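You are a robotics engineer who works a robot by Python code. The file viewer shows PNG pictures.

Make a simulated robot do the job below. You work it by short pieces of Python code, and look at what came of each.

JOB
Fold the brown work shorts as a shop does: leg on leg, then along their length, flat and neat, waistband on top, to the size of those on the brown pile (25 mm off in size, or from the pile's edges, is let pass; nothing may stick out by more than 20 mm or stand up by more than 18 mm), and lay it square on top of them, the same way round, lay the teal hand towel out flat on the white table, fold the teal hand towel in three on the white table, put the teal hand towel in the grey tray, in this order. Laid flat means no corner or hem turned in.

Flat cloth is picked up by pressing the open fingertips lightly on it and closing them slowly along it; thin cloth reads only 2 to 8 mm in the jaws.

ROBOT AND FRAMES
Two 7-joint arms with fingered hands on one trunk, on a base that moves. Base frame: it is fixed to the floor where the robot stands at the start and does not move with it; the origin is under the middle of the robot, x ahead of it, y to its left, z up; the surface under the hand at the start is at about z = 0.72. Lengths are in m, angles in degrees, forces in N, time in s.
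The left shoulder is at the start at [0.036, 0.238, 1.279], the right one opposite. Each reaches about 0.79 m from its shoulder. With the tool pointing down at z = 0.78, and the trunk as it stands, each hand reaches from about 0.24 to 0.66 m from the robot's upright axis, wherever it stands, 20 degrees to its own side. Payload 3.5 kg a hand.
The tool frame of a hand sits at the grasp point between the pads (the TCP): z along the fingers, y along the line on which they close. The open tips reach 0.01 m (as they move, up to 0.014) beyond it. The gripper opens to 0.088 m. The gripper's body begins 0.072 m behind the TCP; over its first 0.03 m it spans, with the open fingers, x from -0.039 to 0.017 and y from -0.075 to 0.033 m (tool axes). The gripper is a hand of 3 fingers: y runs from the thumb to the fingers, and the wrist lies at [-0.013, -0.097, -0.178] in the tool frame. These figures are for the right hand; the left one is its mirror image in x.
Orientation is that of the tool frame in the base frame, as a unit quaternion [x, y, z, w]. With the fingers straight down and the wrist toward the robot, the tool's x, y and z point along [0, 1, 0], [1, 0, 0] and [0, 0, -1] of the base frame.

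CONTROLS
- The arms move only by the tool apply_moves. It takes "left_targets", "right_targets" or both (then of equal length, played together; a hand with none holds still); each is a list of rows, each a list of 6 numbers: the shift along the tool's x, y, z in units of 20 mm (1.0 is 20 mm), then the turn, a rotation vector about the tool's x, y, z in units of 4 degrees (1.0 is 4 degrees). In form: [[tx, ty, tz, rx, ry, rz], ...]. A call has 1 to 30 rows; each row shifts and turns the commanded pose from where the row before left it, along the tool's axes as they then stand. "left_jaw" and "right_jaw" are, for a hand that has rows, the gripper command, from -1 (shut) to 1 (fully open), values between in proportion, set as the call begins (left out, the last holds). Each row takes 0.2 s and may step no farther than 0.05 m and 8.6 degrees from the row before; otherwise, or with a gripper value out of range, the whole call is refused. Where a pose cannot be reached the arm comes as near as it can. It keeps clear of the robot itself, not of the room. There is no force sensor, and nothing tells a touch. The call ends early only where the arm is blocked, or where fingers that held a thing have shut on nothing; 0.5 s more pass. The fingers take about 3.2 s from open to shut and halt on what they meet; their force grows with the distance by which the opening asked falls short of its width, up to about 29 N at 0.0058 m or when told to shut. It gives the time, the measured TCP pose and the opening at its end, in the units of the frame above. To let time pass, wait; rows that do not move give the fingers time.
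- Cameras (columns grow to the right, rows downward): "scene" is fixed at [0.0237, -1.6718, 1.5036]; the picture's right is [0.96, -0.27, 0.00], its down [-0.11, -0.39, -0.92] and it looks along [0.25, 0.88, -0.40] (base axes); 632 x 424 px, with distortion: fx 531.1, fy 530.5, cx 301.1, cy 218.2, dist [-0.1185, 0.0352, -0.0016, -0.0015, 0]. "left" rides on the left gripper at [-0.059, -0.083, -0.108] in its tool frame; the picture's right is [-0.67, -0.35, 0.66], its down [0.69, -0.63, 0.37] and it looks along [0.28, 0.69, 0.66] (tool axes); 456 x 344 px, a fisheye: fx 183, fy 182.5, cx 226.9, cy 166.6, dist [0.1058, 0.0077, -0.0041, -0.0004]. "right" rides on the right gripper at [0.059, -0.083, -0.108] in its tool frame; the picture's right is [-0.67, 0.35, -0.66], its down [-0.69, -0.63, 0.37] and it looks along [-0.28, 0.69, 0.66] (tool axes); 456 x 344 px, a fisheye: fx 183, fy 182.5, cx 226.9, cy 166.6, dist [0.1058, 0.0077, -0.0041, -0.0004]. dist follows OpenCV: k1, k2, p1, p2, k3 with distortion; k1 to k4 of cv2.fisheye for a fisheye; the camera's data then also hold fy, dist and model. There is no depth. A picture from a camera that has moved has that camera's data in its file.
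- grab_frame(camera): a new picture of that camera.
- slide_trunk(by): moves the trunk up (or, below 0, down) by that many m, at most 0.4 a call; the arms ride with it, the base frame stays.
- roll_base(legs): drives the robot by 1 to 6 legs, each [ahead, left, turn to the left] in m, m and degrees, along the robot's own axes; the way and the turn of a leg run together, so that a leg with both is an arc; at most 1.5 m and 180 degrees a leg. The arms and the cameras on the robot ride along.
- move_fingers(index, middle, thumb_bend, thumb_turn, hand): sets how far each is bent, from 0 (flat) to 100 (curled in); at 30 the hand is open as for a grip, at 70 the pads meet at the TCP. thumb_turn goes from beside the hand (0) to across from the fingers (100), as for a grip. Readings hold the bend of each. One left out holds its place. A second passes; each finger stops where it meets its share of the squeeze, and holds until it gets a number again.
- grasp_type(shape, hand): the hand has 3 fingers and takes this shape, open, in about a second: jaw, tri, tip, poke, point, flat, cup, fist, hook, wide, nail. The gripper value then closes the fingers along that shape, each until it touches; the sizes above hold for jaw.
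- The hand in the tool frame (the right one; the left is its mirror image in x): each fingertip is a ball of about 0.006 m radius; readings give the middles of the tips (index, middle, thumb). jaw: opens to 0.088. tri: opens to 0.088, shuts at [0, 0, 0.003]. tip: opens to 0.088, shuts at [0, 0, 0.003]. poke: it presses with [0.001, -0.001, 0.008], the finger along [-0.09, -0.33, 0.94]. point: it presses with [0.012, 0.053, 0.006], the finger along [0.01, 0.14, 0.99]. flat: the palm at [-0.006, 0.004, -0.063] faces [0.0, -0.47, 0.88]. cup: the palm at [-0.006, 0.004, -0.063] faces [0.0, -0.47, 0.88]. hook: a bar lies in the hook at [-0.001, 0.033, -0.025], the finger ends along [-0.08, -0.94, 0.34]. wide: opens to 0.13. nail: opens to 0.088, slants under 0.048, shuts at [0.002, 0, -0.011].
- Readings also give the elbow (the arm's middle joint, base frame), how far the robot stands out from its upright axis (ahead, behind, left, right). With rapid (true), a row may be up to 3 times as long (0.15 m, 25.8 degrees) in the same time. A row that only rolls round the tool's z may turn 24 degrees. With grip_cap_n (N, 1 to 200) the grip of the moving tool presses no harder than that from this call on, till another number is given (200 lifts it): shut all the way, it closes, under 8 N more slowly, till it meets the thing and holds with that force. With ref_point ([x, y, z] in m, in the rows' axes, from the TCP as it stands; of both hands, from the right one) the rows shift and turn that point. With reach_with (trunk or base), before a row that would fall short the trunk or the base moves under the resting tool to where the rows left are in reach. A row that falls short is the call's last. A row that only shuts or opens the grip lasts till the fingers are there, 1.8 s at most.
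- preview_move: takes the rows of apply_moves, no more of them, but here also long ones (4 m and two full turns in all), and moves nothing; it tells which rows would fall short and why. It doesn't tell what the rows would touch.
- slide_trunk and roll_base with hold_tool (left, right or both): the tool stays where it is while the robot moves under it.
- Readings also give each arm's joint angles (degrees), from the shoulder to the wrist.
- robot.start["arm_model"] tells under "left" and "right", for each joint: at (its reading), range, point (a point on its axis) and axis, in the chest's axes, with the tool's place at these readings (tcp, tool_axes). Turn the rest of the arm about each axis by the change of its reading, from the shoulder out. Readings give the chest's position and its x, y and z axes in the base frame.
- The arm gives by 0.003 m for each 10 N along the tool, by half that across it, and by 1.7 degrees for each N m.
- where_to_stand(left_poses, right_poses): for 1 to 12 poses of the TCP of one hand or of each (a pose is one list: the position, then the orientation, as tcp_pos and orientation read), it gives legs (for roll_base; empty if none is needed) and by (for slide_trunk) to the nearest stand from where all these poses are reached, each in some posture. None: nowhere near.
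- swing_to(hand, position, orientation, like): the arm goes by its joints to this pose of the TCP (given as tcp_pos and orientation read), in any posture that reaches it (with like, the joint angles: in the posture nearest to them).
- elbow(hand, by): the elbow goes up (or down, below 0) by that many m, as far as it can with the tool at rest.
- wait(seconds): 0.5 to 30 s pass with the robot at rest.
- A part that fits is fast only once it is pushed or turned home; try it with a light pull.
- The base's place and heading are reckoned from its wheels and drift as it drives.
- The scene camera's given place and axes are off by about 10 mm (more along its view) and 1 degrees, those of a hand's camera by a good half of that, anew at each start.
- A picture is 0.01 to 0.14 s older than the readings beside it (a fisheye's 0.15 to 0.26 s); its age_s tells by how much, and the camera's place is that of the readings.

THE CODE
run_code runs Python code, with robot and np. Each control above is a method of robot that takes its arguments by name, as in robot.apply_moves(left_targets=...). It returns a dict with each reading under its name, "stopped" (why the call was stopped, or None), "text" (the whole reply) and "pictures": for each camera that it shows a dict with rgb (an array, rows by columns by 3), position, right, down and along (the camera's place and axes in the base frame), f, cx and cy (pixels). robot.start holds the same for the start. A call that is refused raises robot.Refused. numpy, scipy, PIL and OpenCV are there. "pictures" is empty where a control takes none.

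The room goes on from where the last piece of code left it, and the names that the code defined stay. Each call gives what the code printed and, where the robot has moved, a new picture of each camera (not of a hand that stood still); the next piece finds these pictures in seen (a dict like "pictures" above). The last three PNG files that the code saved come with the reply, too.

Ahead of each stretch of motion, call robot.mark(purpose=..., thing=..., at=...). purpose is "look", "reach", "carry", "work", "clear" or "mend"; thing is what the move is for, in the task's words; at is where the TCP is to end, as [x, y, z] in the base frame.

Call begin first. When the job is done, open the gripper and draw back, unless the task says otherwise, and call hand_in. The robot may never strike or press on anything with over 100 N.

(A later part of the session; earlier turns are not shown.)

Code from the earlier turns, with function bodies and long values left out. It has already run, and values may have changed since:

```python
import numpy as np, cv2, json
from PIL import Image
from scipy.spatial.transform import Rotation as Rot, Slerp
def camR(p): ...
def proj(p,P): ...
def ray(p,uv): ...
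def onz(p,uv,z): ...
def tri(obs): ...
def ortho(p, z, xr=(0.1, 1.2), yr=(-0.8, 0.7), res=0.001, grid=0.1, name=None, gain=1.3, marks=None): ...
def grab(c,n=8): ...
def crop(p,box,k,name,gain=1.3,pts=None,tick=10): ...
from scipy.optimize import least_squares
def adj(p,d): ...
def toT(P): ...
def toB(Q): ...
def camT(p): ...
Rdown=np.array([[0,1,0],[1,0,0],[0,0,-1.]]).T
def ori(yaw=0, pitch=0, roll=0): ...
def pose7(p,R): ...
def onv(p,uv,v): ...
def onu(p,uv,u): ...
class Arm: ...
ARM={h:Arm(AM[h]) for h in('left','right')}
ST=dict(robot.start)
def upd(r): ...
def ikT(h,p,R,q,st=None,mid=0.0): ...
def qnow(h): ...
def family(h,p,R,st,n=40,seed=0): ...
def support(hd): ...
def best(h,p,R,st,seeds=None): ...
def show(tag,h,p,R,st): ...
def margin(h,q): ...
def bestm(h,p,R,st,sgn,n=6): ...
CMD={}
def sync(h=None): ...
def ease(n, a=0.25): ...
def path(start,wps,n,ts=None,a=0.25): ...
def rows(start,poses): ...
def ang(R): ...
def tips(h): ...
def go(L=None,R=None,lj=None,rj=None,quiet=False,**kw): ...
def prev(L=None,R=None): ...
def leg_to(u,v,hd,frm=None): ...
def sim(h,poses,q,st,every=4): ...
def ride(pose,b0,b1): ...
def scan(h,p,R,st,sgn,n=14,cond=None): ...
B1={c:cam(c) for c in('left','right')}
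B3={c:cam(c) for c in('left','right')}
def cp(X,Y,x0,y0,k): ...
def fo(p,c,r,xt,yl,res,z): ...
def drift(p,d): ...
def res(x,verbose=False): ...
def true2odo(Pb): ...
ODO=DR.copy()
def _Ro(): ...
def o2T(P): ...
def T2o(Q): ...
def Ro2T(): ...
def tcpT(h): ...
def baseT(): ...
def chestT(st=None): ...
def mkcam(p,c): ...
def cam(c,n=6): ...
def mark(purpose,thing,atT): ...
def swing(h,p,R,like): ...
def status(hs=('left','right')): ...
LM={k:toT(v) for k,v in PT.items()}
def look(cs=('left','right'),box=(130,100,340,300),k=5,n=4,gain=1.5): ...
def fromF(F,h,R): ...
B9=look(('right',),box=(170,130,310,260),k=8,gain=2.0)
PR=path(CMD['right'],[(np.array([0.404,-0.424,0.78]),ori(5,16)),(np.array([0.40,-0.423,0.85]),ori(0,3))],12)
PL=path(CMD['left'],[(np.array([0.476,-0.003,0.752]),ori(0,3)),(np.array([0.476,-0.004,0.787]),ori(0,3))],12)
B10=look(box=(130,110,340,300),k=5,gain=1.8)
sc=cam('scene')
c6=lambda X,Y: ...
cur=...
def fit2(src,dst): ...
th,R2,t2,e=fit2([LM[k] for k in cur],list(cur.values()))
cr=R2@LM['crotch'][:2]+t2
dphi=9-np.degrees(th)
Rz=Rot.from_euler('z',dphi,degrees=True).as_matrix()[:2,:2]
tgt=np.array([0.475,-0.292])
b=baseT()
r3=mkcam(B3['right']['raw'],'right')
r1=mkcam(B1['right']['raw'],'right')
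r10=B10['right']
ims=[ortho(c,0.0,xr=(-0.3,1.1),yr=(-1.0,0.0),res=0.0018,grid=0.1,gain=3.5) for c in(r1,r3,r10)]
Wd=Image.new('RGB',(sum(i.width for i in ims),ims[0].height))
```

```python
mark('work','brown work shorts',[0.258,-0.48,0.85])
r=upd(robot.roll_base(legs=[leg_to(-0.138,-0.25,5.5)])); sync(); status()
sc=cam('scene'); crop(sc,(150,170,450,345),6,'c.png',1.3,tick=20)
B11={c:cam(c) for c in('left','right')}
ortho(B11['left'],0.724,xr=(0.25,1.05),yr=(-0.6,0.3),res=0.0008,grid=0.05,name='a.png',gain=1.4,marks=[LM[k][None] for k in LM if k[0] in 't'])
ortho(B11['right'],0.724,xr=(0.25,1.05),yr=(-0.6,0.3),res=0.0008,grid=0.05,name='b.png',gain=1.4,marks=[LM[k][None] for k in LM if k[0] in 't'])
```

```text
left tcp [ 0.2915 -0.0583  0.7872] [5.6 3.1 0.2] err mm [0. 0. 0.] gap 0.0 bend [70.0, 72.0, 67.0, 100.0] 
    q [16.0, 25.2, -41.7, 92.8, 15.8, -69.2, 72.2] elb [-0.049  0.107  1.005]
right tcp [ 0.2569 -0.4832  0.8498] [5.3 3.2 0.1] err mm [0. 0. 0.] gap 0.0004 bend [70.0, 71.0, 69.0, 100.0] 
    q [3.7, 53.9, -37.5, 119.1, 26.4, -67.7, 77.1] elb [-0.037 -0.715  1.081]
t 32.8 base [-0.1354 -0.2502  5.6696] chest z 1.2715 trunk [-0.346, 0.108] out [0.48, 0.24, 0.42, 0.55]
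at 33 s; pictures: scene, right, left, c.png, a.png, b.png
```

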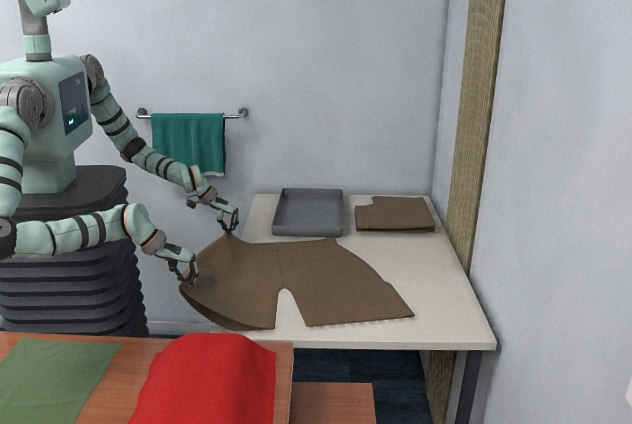

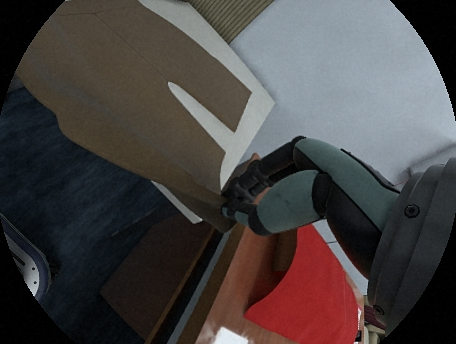

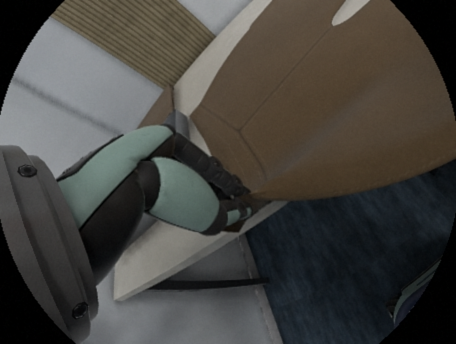

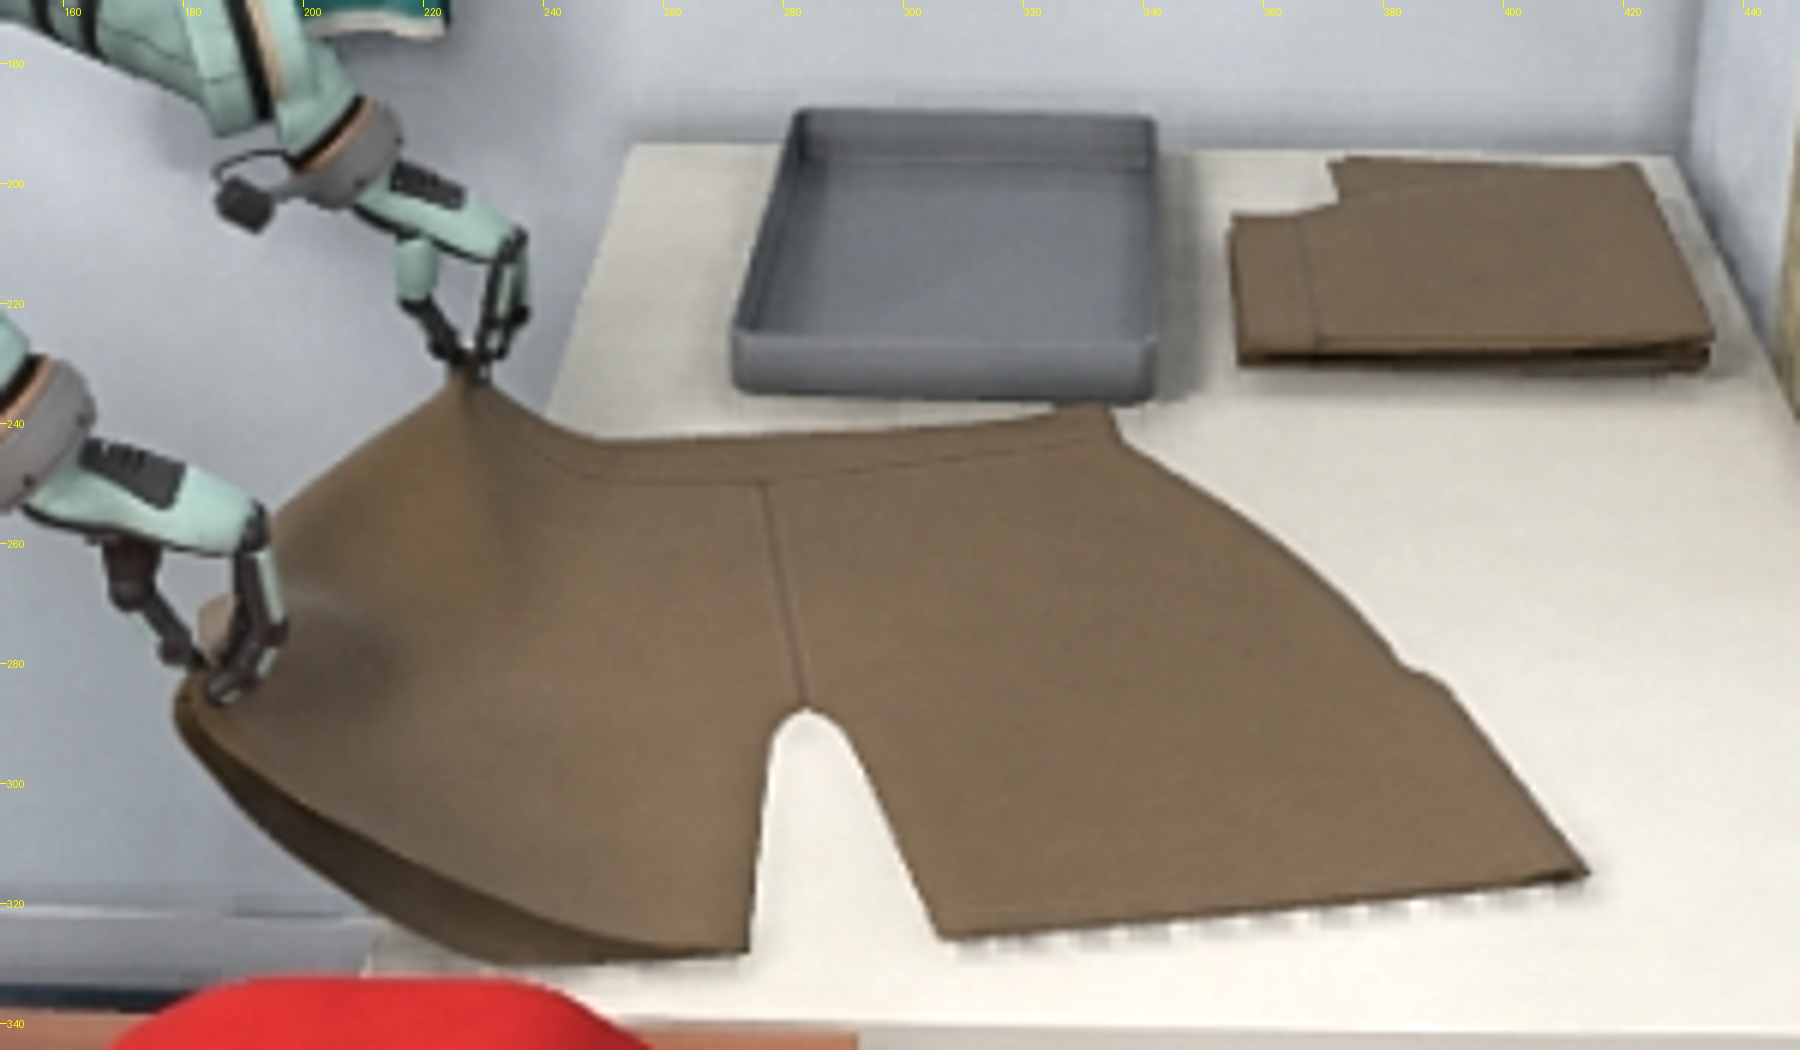

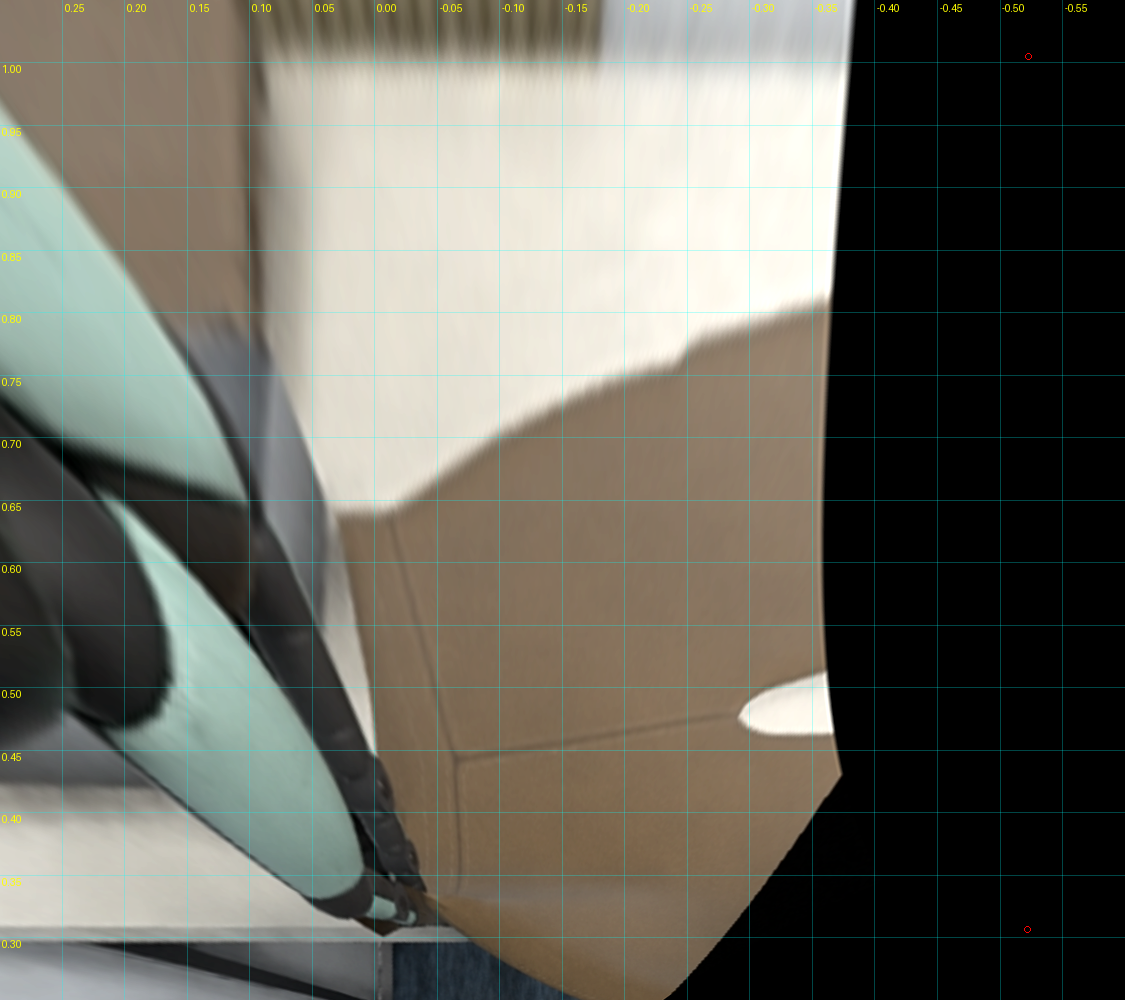

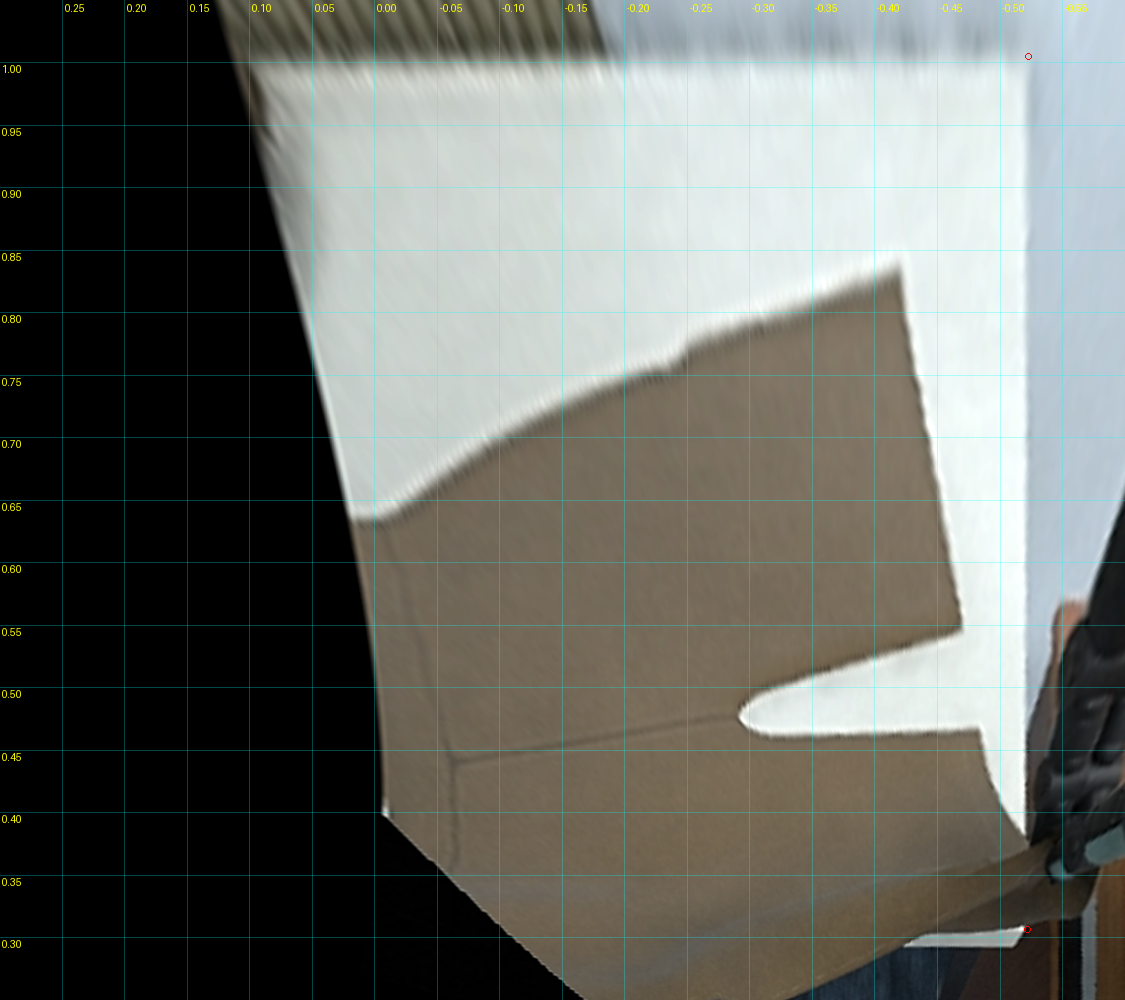

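```python
c6=lambda X,Y:cp(X,Y,150,170,6)
cur=dict(T=onz(sc,c6(763,483),0.726)[0],crotch=onz(sc,c6(806,708),0.724)[0],hFi=onz(sc,c6(942,939),0.725)[0],hFo=onz(sc,c6(1591,874),0.73)[0],wF=onz(sc,c6(1108,406),0.731)[0])
th,R2,t2,e=fit2([LM[k] for k in cur],list(cur.values())); cr=R2@LM['crotch'][:2]+t2; print(cur,np.degrees(th),np.round(e*1e3),cr)
PHI=np.degrees(th)
def ab(a,b,z): return np.r_[cr+R2@np.array([a,b]),z]
for h in CMD: print(h,R2.T@(CMD[h][0][:2]-cr))
bL,bR=0.260,-0.155
mark('work','brown work shorts',ab(0.29,bR,0.745))
PR=path(CMD['right'],[(ab(-0.185,bR,0.925),ori(PHI,3)),(ab(-0.125,bR,0.975),ori(PHI,3))],9)
PL=path(CMD['left'],[(ab(-0.135,bL,0.828),ori(PHI,3)),(ab(-0.11,bL,0.858),ori(PHI,3))],9)
go(PL,PR)
b=baseT(); d=R2@np.array([0.225,0])
r=upd(robot.roll_base(legs=[leg_to(b[0]+d[0],b[1]+d[1],b[2])])); sync(); status()
for h in CMD: print(h,R2.T@(CMD[h][0][:2]-cr))
sc=cam('scene'); crop(sc,(190,150,450,345),6,'c.png',1.3,tick=20)
```

```text
{'T': array([ 0.4365, -0.0672,  0.726 ]), 'crotch': array([ 0.4745, -0.2897,  0.724 ]), 'hFi': array([ 0.5435, -0.4719,  0.725 ]), 'hFo': array([ 0.8192, -0.4248,  0.73  ]), 'wF': array([0.6204, 0.0216, 0.731 ])} 9.884455853735416 [[ 0.  0.]
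 [ 1. -2.]
 [-2. -2.]
 [ 0. -1.]
 [-0.  5.]] [ 0.4759 -0.292 ]
left [-0.1416  0.2619]
right [-0.2486 -0.1508]
left tcp [ 0.3235 -0.0545  0.8575] [9.9 3.3 0.2] err mm [ 0.5  0.3 -0.5] gap 0.0 bend [70.0, 72.0, 67.0, 100.0] 
    q [20.0, 23.2, -34.8, 99.2, 24.5, -84.9, 73.5] elb [-0.024  0.099  1.01 ]
right tcp [ 0.3802 -0.4661  0.9749] [9.8 3.  0.2] err mm [ 0.9  0.  -0.1] gap 0.0004 bend [70.0, 71.0, 69.0, 100.0] 
    q [29.7, 56.8, -34.3, 111.2, 57.5, -78.2, 67.4] elb [ 0.074 -0.7    1.132]
t 35.8 base [-0.1353 -0.2501  5.6696] chest z 1.2716 trunk [-0.346, 0.108] out [0.53, 0.24, 0.41, 0.55]
left tcp [ 0.5412 -0.014   0.8568] [10.1  2.9  0.2] err mm [0. 0. 0.] gap 0.0 bend [70.0, 72.0, 67.0, 100.0] 
    q [20.1, 23.1, -34.7, 99.1, 24.9, -85.2, 73.4] elb [0.192 0.137 1.01 ]
right tcp [ 0.6    -0.4255  0.9739] [10.1  2.9  0.1] err mm [0. 0. 0.] gap 0.0004 bend [70.0, 71.0, 69.0, 100.0] 
    q [29.7, 56.8, -34.3, 111.1, 57.5, -78.2, 67.4] elb [ 0.293 -0.661  1.132]
t 38.0 base [ 0.0794 -0.21    5.5696] chest z 1.2716 trunk [-0.346, 0.108] out [0.53, 0.24, 0.41, 0.55]
left [0.112  0.2627]
right [ 0.0993 -0.1528]
at 38 s; pictures: scene, right, left, c.png
```

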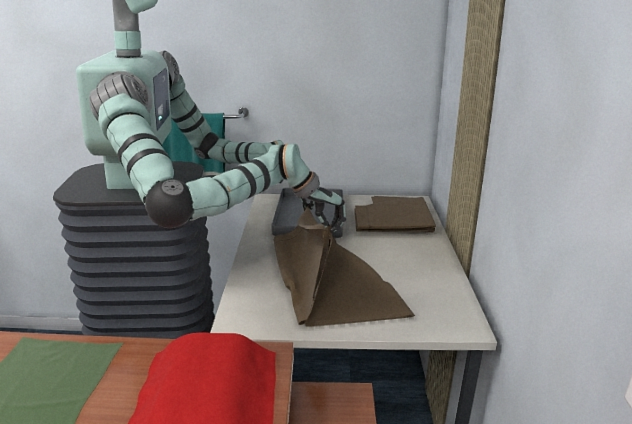

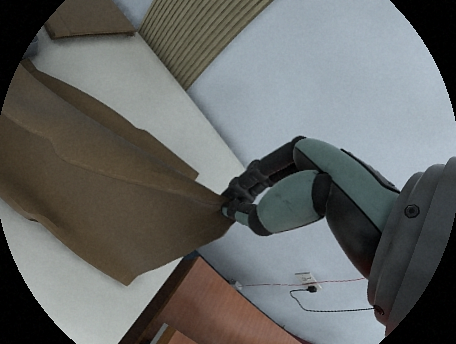

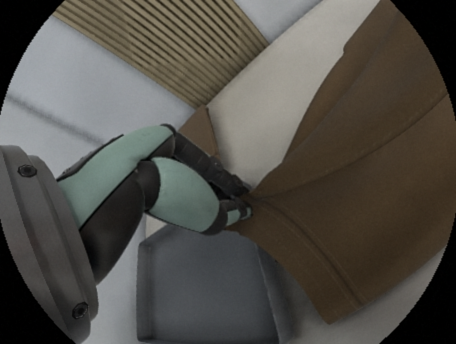

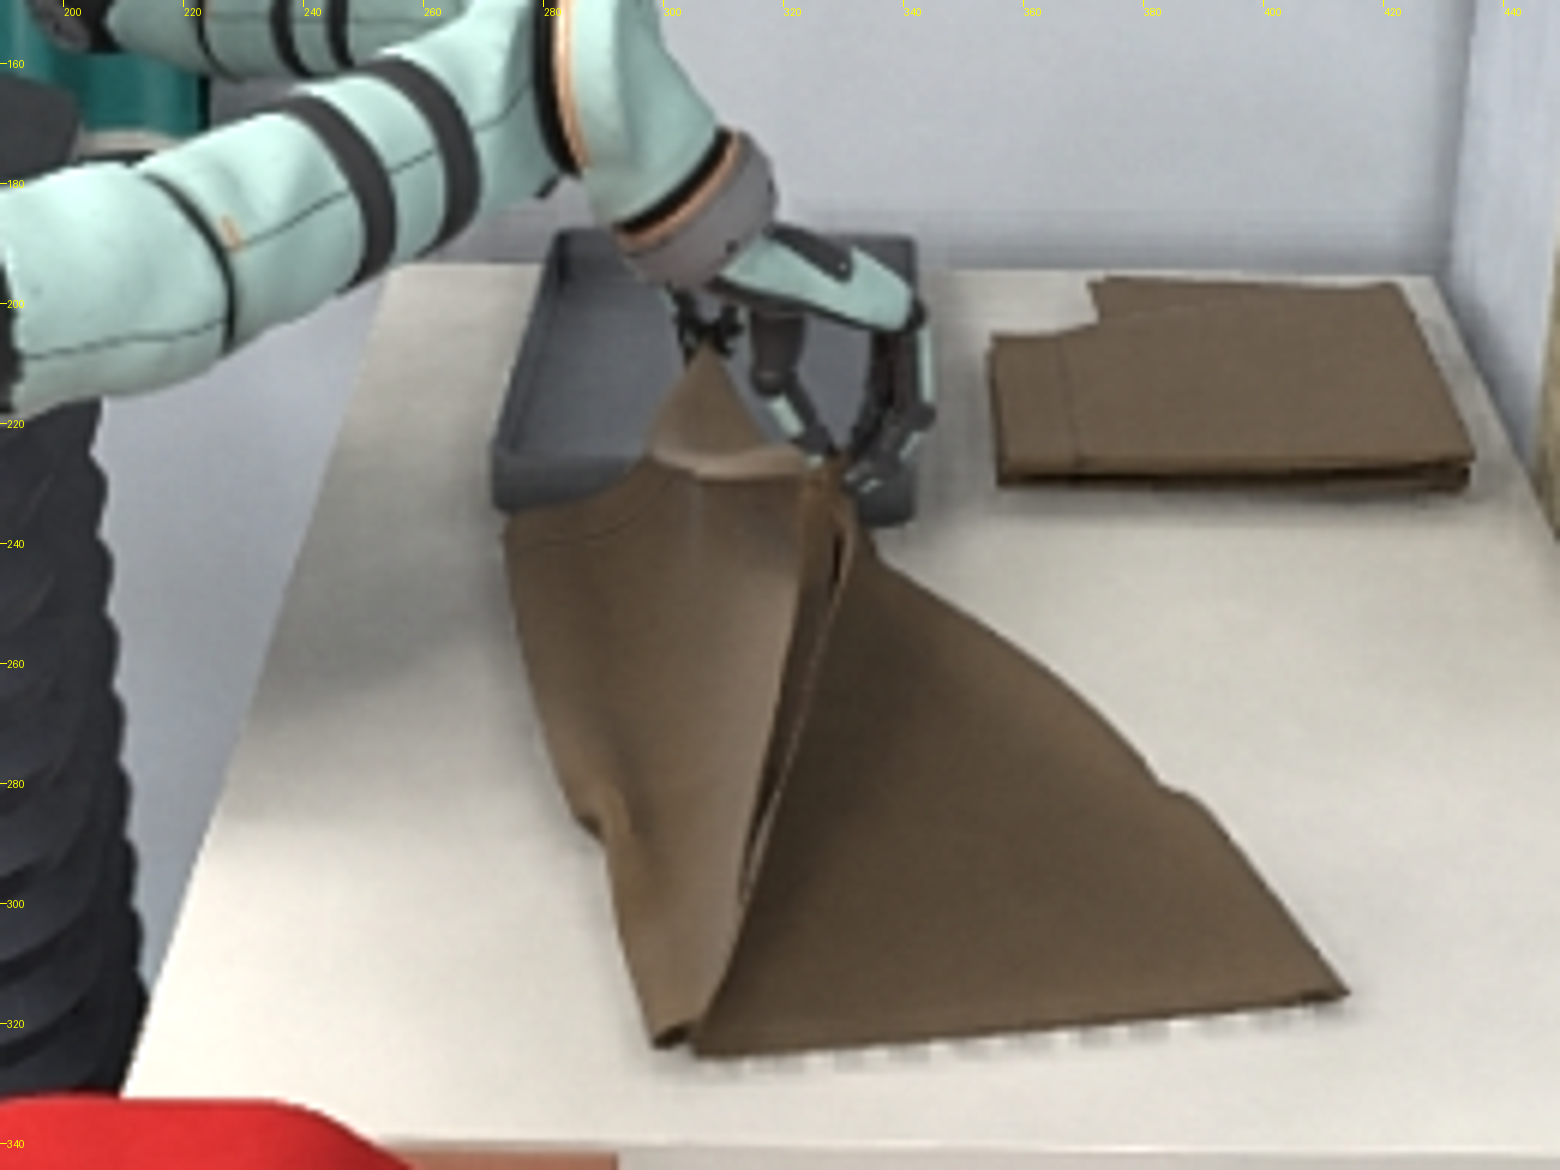

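```python
B12=look(box=(0,0,456,344),k=3,gain=1.9)
ortho(B12['right'],0.724,xr=(0.25,1.05),yr=(-0.6,0.3),res=0.0008,grid=0.05,name='b.png',gain=1.7,marks=[LM[k][None] for k in LM if k[0] in 't']+[np.r_[R2@LM[k][:2]+t2,0][None] for k in cur])
```

```text
at 39 s; pictures: left.png, right.png, b.png
```

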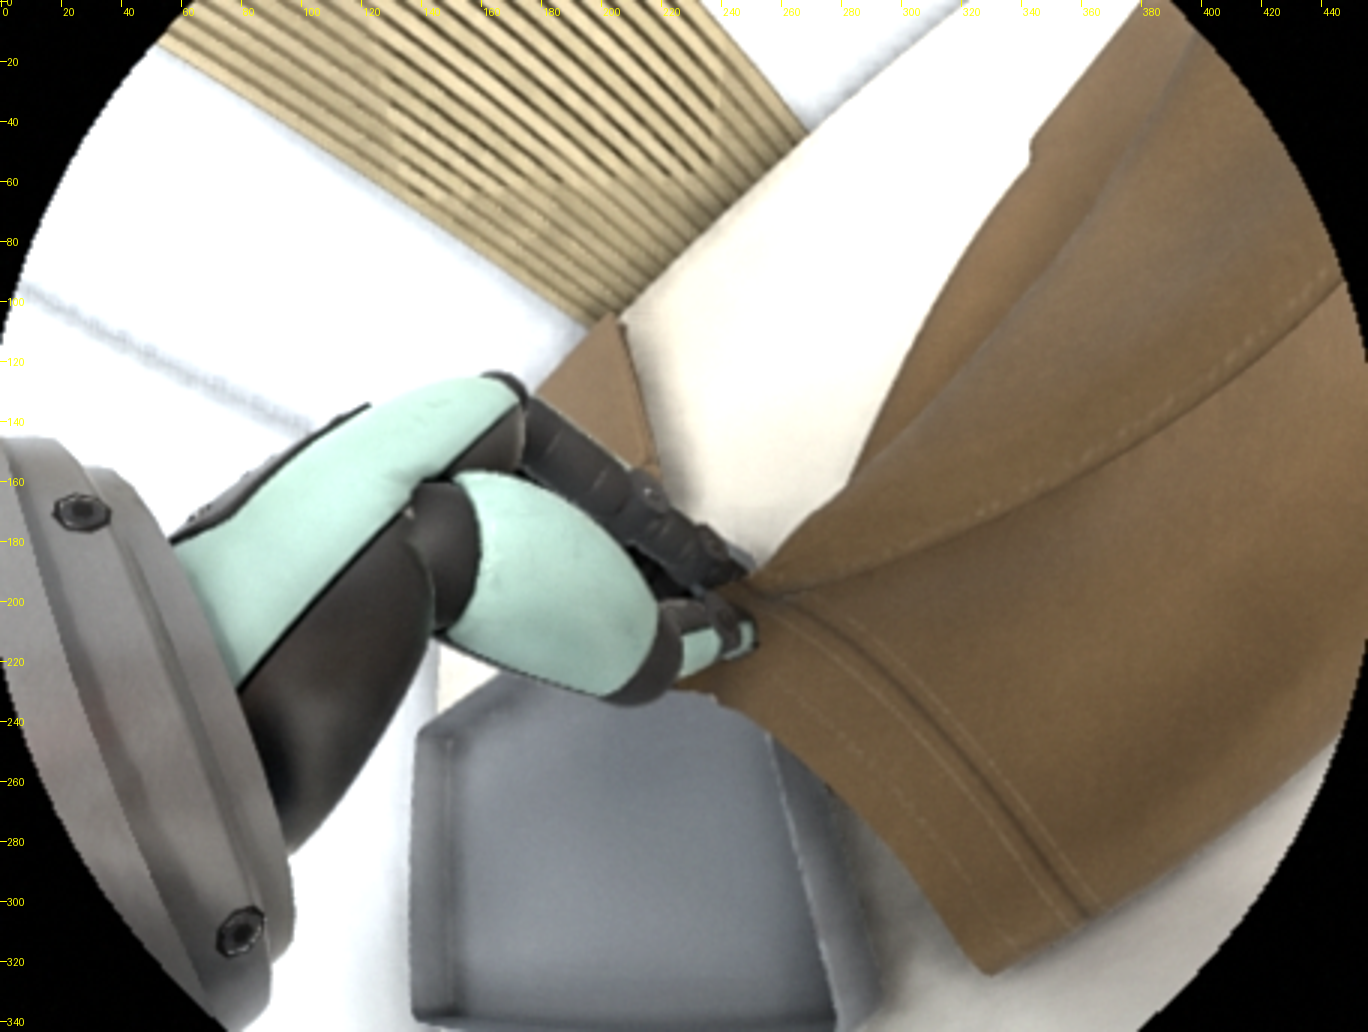

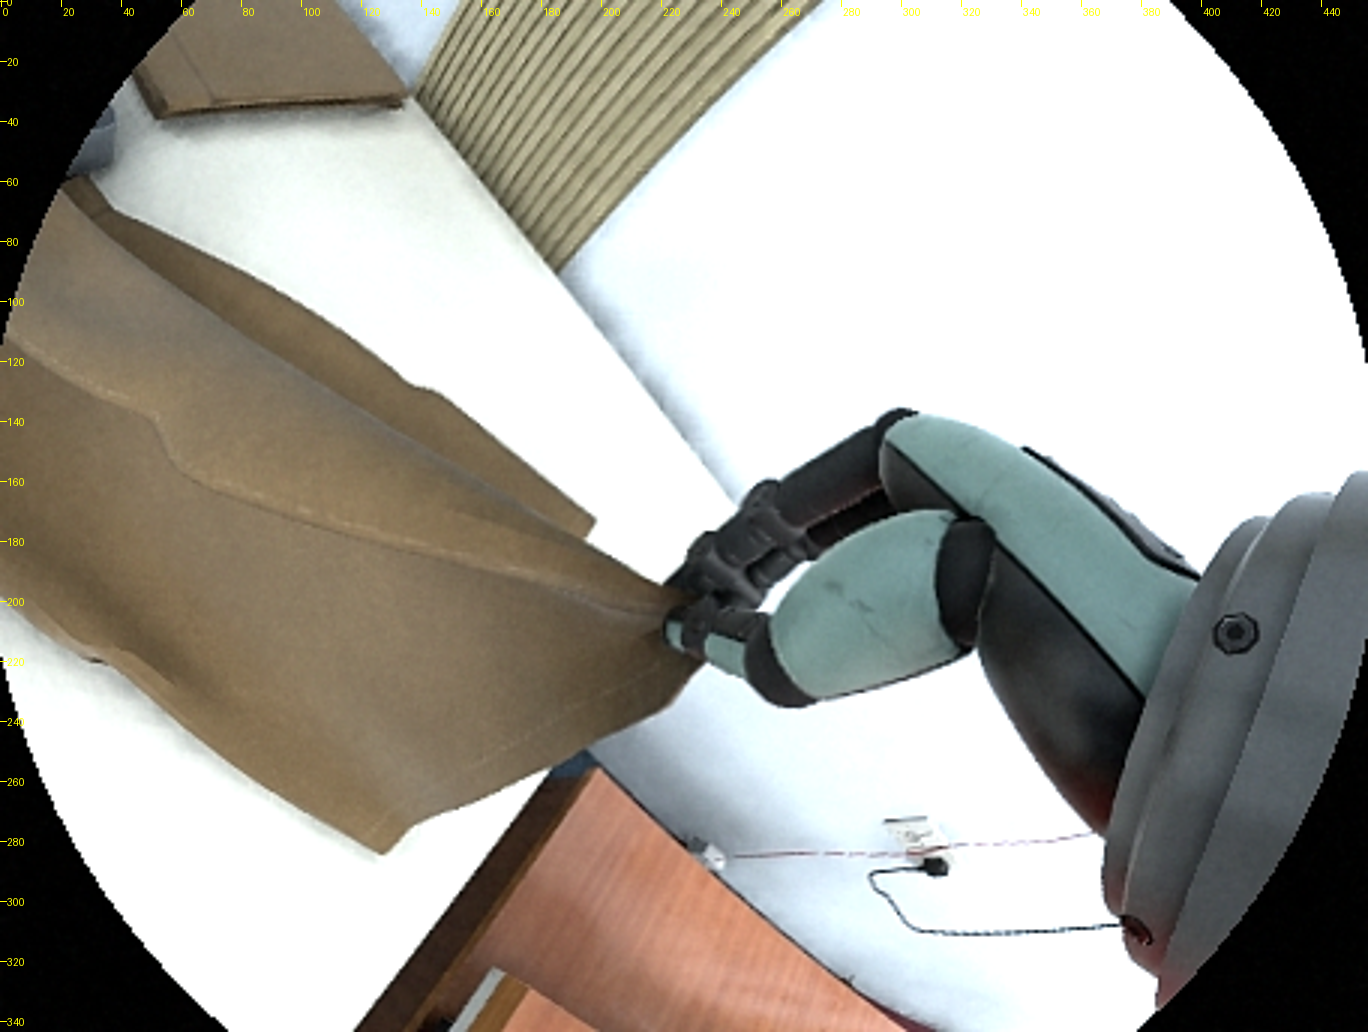

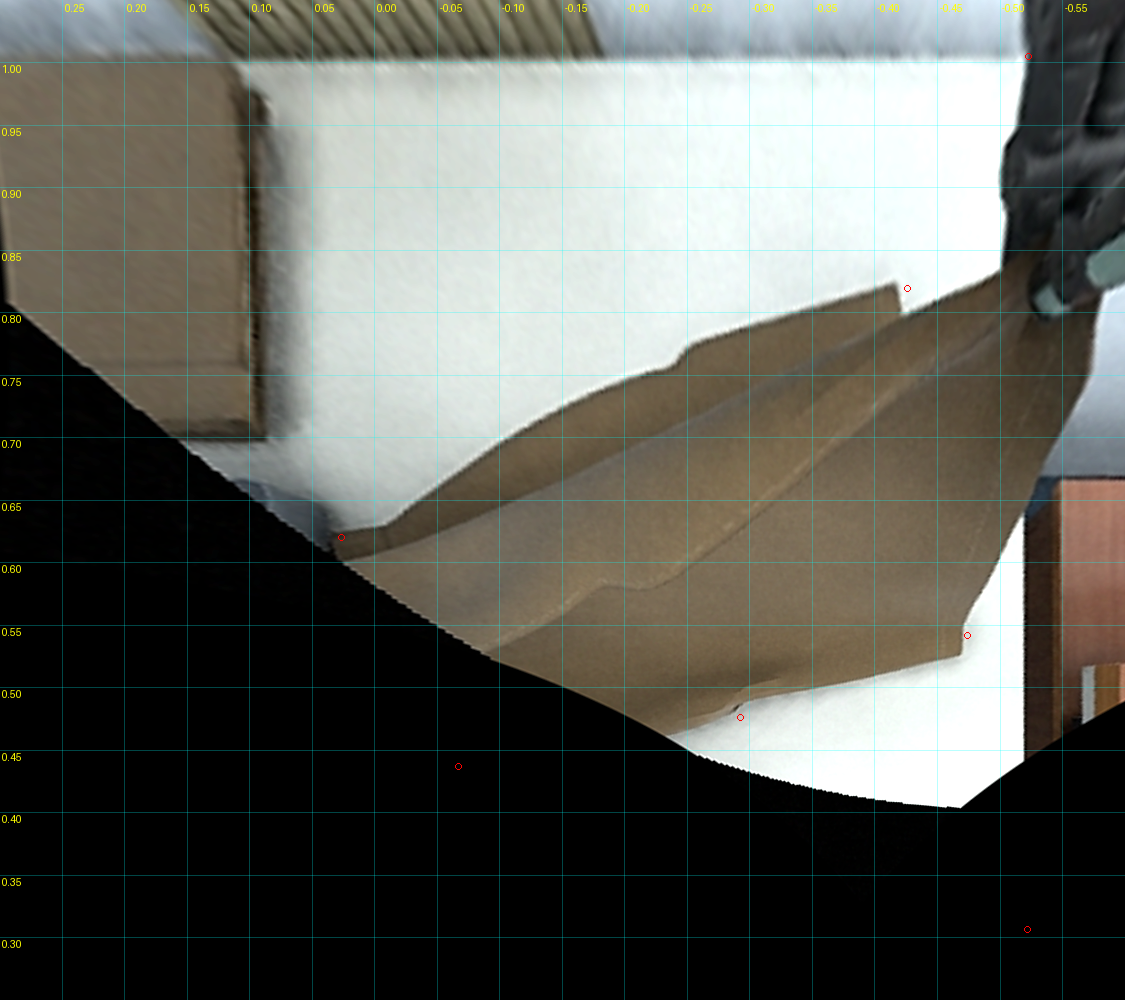

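```python
r=upd(robot.slide_trunk(by=-0.2,hold_tool='both')); status()
EDG={'near':(LM['tNR'],LM['tNL']),'far':(LM['tFL'],LM['tFR']),'right':(LM['tFR'],LM['tNR']),'left':(LM['tNL'],LM['tFL'])}
def edge_obs(p,srch=0.02):
    g=p['rgb'].astype(np.float32); out=[]
    for k,(A,B) in EDG.items():
        A=np.r_[A[:2],0.7202];B=np.r_[B[:2],0.7202]; d=(B-A)/np.linalg.norm(B-A); n=np.array([d[1],-d[0],0]); 
        if n@(np.array([0.65,0,0.72])-A)<0: n=-n
        for t in np.linspace(0.04,0.96,40):
            X=A+(B-A)*t; o=np.linspace(-srch,srch,81); uv=proj(p,X+o[:,None]*n).astype(np.float32)
            if uv.min()<2 or uv[:,0].max()>g.shape[1]-3 or uv[:,1].max()>g.shape[0]-3: continue
            pxm=np.linalg.norm(uv[-1]-uv[0])/(2*srch)
            tn=proj(p,X+0.01*d)-uv[40]; tn/=np.linalg.norm(tn); dd=uv[-1]-uv[0]; pxm=abs(dd[0]*tn[1]-dd[1]*tn[0])/(2*srch)
            if pxm<110: continue
            val=cv2.remap(g,uv[None,:,0],uv[None,:,1],cv2.INTER_LINEAR)[0]
            if val.sum(1).min()<12: continue
            s=val.mean(1); ins=val[-12:].mean(0)
            if ins.mean()<105 or ins.max()-ins.min()>32 or ins[1]-ins[0]>14: continue
            gr=np.gradient(cv2.GaussianBlur(s[None],(0,0),2)[0]); i=gr[4:-4].argmax()+4
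            if s[min(80,i+10)]-s[max(0,i-10)]<18: continue
            w=np.clip(gr-0.5*gr[i],0,None)*(abs(np.arange(81)-i)<12); oo=(w*o).sum()/w.sum()
            out.append((k,X,n,oo,pxm))
    return out
def register(ps,apply=True,edges=('near','far','right','left')):
    global ODO
    ob=[o for p in ps for o in edge_obs(p) if o[0] in edges and not(o[0]=='near' and p['position'][0]<0.33) and not(o[0]=='right' and p['position'][1]<-0.5)]
    b=baseT()
    def f(x):
        r=[]
        for k,X,n,oo,pxm in ob:
            Y=X+oo*n; Y2=Y+np.array([x[0]-x[2]*(Y[1]-b[1]),x[1]+x[2]*(Y[0]-b[0]),0]); r.append(n@(Y2-X)/(0.001+0.6/pxm))
        return np.r_[r,x[0]/0.006,x[1]/0.006,x[2]/0.012]
    s=least_squares(f,np.zeros(3),loss='cauchy'); x=s.x
    for k in EDG:
        v=[(o[3],r_) for o,r_ in zip(ob,s.fun) if o[0]==k]
        if v: print(k,len(v),'off mm',np.round(np.median([a for a,_ in v])*1e3,1),'res',np.round(np.median([a for _,a in v]),2),np.round(np.std([a for _,a in v]),2))
    print('corr',np.round(x[:2]*1e3,1),np.round(np.degrees(x[2]),2))
    if apply: shift_odo(x)
    return x
def shift_odo(x):
    global ODO
    b=np.r_[baseT()[:2],0]; Rz=Rot.from_euler('z',x[2]).as_matrix()
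    for h in CMD: CMD[h]=(Rz@(CMD[h][0]-b)+b+[x[0],x[1],0],Rz@CMD[h][1])
    o=toT([ODO[0],ODO[1],0]); o2=toB(Rz@(o-b)+b+[x[0],x[1],0]); ODO=np.array([o2[0],o2[1],ODO[2]+x[2]])
print('check on calibrated views'); register([r1,mkcam(B1['left']['raw'],'left')],False)
B13={c:cam(c) for c in('left','right')}
print('now'); x=register(list(B13.values()),False)
```

```text
left tcp [ 0.5393 -0.0149  0.8587] [10.1  3.1  0.1] err mm [-1.8 -0.8  1.9] gap 0.0 bend [70.0, 72.0, 67.0, 100.0] 
    q [37.0, -1.0, -7.0, 133.9, 55.1, -158.2, 81.2] elb [0.287 0.019 0.787]
right tcp [ 0.5979 -0.4258  0.976 ] [10.1  3.1  0.1] err mm [-2.1 -0.4  2.1] gap 0.0004 bend [70.0, 71.0, 69.0, 100.0] 
    q [56.3, 82.2, -18.1, 130.0, 100.5, -101.9, 85.5] elb [ 0.363 -0.696  1.058]
t 42.9 base [ 0.0792 -0.21    5.5696] chest z 1.0646 trunk [-0.146, 0.308] out [0.53, 0.24, 0.3, 0.58]
check on calibrated views
near 9 off mm -0.1 res -0.32 0.21
far 50 off mm -1.1 res -0.09 0.24
right 60 off mm 0.5 res -0.03 0.13
left 6 off mm -3.1 res -0.59 0.13
corr [-0.6 -0.5] -0.02
now
far 47 off mm -1.4 res 0.03 0.3
right 12 off mm 2.5 res -0.11 0.99
left 4 off mm -7.7 res -0.75 0.3
corr [-1.1 -0.4] -0.29
at 43 s; pictures: scene
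```

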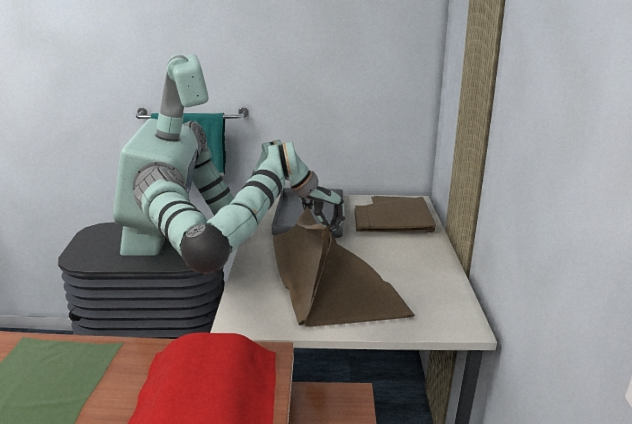

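```python
c,Rc=chestT(); print(c,Rc,ang(Rc@Rdown)); print(r['text'])
for h in ARM: print(h,(ARM[h].fk(qnow(h),True)[2]@Rc.T+c))
sc=cam('scene'); crop(sc,(40,40,360,345),4,'c.png',1.6,tick=20)
ortho(sc,0.81,xr=(-0.25,0.45),yr=(-0.5,0.15),res=0.001,grid=0.05,name='a.png',gain=2)
```

```text
[ 0.1287 -0.207   1.0646] [[ 0.9639 -0.0991  0.247 ]
 [ 0.0962  0.995   0.0236]
 [-0.2482  0.001   0.9687]] [  5.7 -14.4   0.1]
time: 42.9
left_tcp_pos: [0.5042, -0.1854, 0.8587]
left_orientation: [0.758, 0.652, 0.018, 0.02]
left_finger_gap: 0.0
left_shape: jaw
left_bend: [70.0, 72.0, 67.0, 100.0]
left_fingertips: [[-0.0058, 0.0021, 0.0031], [0.0082, -0.0018, 0.0015], [0.0005, -0.009, 0.002]]
left_joint angles: [37.0, -1.0, -7.0, 133.9, 55.1, -158.2, 81.2]
left_elbow: [0.276, -0.073, 0.787]
right_tcp_pos: [0.4281, -0.5935, 0.976]
right_orientation: [0.758, 0.652, 0.018, 0.02]
right_finger_gap: 0.0004
right_shape: jaw
right_bend: [70.0, 71.0, 69.0, 100.0]
right_fingertips: [[0.0054, 0.0051, 0.003], [-0.0067, 0.0031, 0.0017], [0.0014, -0.0038, 0.0016]]
right_joint angles: [56.3, 82.2, -18.1, 130.0, 100.5, -101.9, 85.5]
right_elbow: [0.119, -0.774, 1.058]
trunk travel left (down, up): [-0.146, 0.308]
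robot x, y, heading: [0.0058, -0.223, -13.1]
stands out: [0.53, 0.24, 0.3, 0.58]
chest position: [0.0537, -0.236, 1.0646]
chest axes: [[0.944, -0.2174, -0.2482], [0.2246, 0.9744, 0.001], [0.2416, -0.0567, 0.9687]]
left [[ 0.1472 -0.0301  1.0566]
 [ 0.1531  0.037   1.0573]
 [ 0.1855  0.0335  0.9731]
 [ 0.2875  0.0194  0.7869]
 [ 0.3505  0.0033  0.8575]
 [ 0.4296 -0.0205  1.0334]
 [ 0.4645 -0.0141  0.9915]]
right [[ 0.1816 -0.3745  1.0566]
 [ 0.206  -0.4371  1.0606]
 [ 0.2461 -0.518   1.0567]
 [ 0.3637 -0.6953  1.0579]
 [ 0.4222 -0.627   1.0917]
 [ 0.4922 -0.4558  1.1512]
 [ 0.5272 -0.4496  1.1093]]
at 44 s; pictures: c.png, a.png
```

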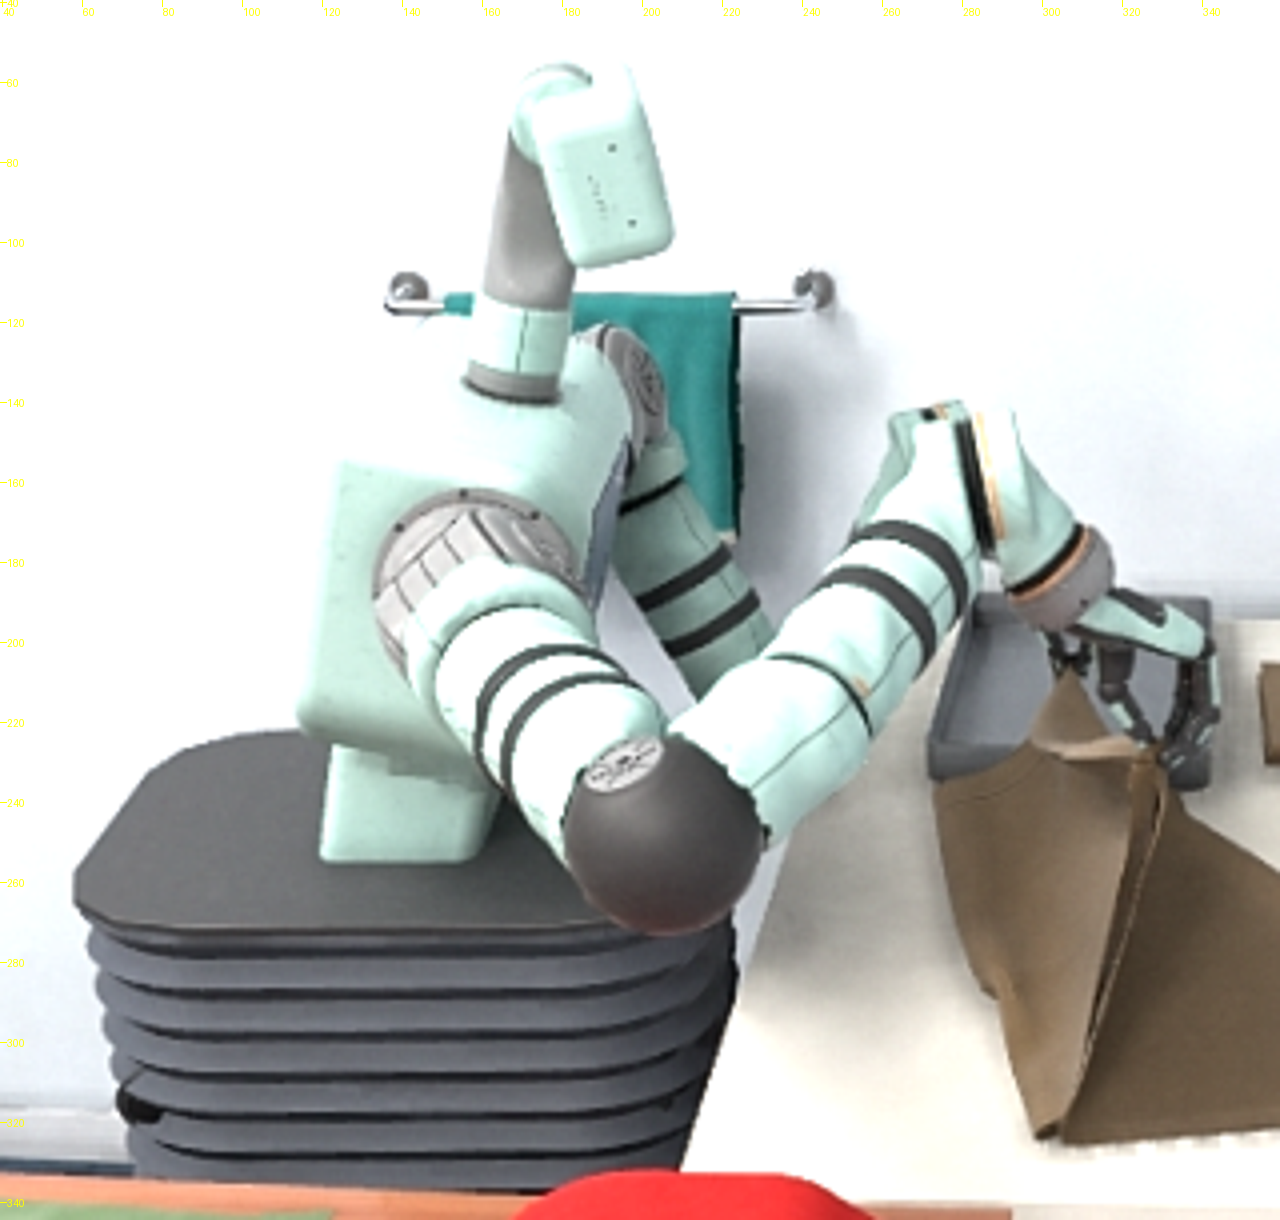

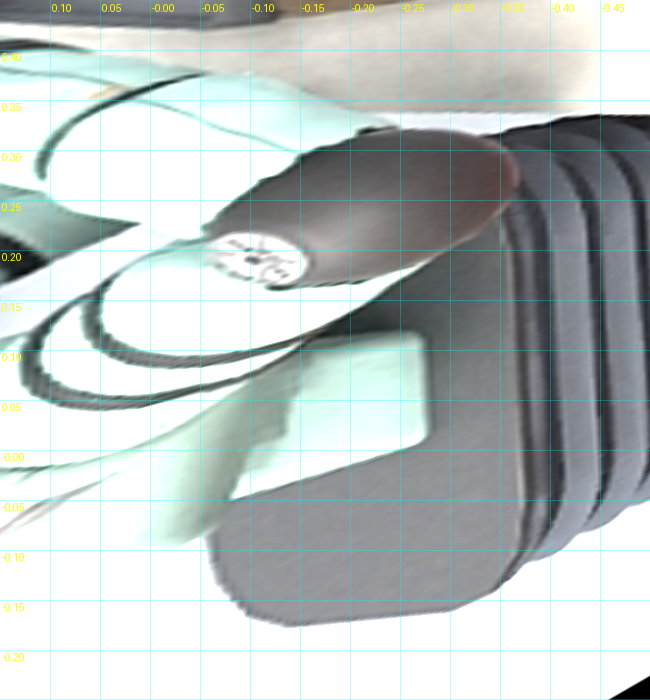

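```python
shift_odo([0,-0.002,np.radians(-0.3)]); sync()
r=upd(robot.elbow(hand='left',by=0.09)); status(['left']); sync()
PR=path(CMD['right'],[(ab(0.20,bR,0.895),ori(PHI,3)),(ab(0.262,bR,0.79),ori(PHI,0))],13)
PL=path(CMD['left'],[(ab(0.138,bL,0.82),ori(PHI,3)),(ab(0.160,bL,0.772),ori(PHI,0))],13)
prev(PL,PR); sim('left',PL,qnow('left'),None); sim('right',PR,qnow('right'),None)
```

```text
left tcp [ 0.5408 -0.0193  0.8578] [9.8 3.1 0.2] err mm [ 0.4 -0.1 -0.9] gap 0.0 bend [70.0, 72.0, 67.0, 100.0] 
    q [36.9, -0.9, -7.1, 133.8, 55.1, -158.0, 81.2] elb [0.288 0.016 0.786]
t 44.4 base [ 0.0792 -0.212   5.2696] chest z 1.0646 trunk [-0.146, 0.308] out [0.53, 0.24, 0.3, 0.58]
every row is in reach
left fingertips at the last pose, as now bent (base frame): [[0.555, -0.196, 0.769], [0.554, -0.181, 0.77], [0.545, -0.189, 0.77]]
right fingertips at the last pose, as now bent (base frame): [[0.6, -0.61, 0.787], [0.596, -0.623, 0.788], [0.59, -0.614, 0.789]]
left 3 [ 0.557 -0.015  0.836] e0.000 m14 [  36.    5.   -9.  129.   49. -144.   76.] [0.28 0.05 0.78]
left 7 [ 0.577 -0.01   0.802] e0.000 m21 [  35.   12.  -13.  123.   46. -130.   74.] [0.28 0.08 0.79]
left 11 [ 0.588 -0.008  0.774] e0.000 m26 [  35.   16.  -15.  117.   45. -123.   74.] [0.28 0.1  0.79]
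left 12 [ 0.589 -0.008  0.772] e0.000 m27 [  35.   16.  -15.  117.   45. -122.   74.] [0.28 0.1  0.79]
right 3 [ 0.653 -0.419  0.939] e0.000 m25 [ 59.  72. -27. 119.  89. -98.  78.] [ 0.39 -0.67  1.02]
right 7 [ 0.721 -0.406  0.867] e0.000 m42 [ 60.  60. -33. 102.  76. -89.  67.] [ 0.42 -0.63  0.98]
right 11 [ 0.758 -0.4    0.796] e0.000 m57 [ 60.  51. -37.  87.  68. -79.  57.] [ 0.43 -0.6   0.95]
right 12 [ 0.761 -0.4    0.79 ] e0.000 m58 [ 60.  51. -38.  85.  67. -78.  56.] [ 0.44 -0.6   0.94]
at 44 s; pictures: scene
```

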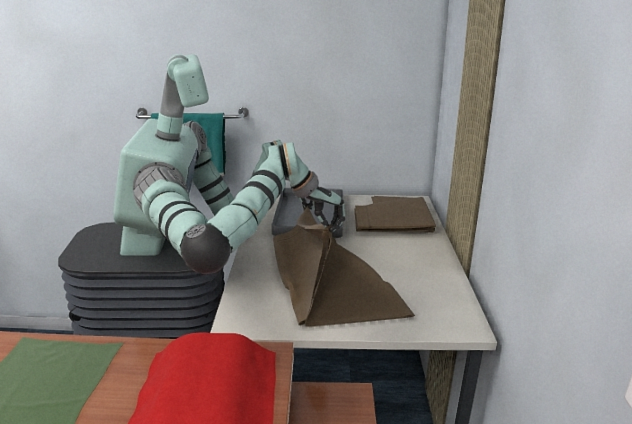

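```python
print(r['text'][:300]); print([k for k in r if k not in ST or k=='stopped'])
go(PL[:7],PR[:7])
sc=cam('scene'); crop(sc,(190,150,450,345),6,'c.png',1.3,tick=20)
```

```text
time: 44.4
left_tcp_pos: [0.5046, -0.1856, 0.8578]
left_orientation: [0.758, 0.652, 0.019, 0.019]
left_finger_gap: 0.0
left_shape: jaw
left_bend: [70.0, 72.0, 67.0, 100.0]
left_fingertips: [[-0.0058, 0.0021, 0.0031], [0.0082, -0.0018, 0.0015], [0.0005, -0.009, 0.002]]
left_joint angles: [36.9, -0.9,
['stopped']
left tcp [ 0.5723 -0.0101  0.8102] [9.9 2.3 0.2] err mm [-0.1  1.  -0.2] gap 0.0 bend [70.0, 72.0, 67.0, 100.0] 
    q [35.9, 14.8, -13.8, 125.4, 51.0, -135.3, 80.4] elb [0.287 0.096 0.79 ]
right tcp [ 0.7064 -0.408   0.887 ] [9.8 3.  0.1] err mm [-0.1  1.2  0.5] gap 0.0002 bend [70.0, 71.0, 69.0, 100.0] 
    q [58.2, 61.3, -28.3, 107.4, 78.3, -94.7, 70.3] elb [ 0.416 -0.641  0.975]
t 46.9 base [ 0.0792 -0.212   5.2696] chest z 1.0628 trunk [-0.146, 0.308] out [0.64, 0.24, 0.35, 0.54]
at 47 s; pictures: scene, right, left, c.png
```

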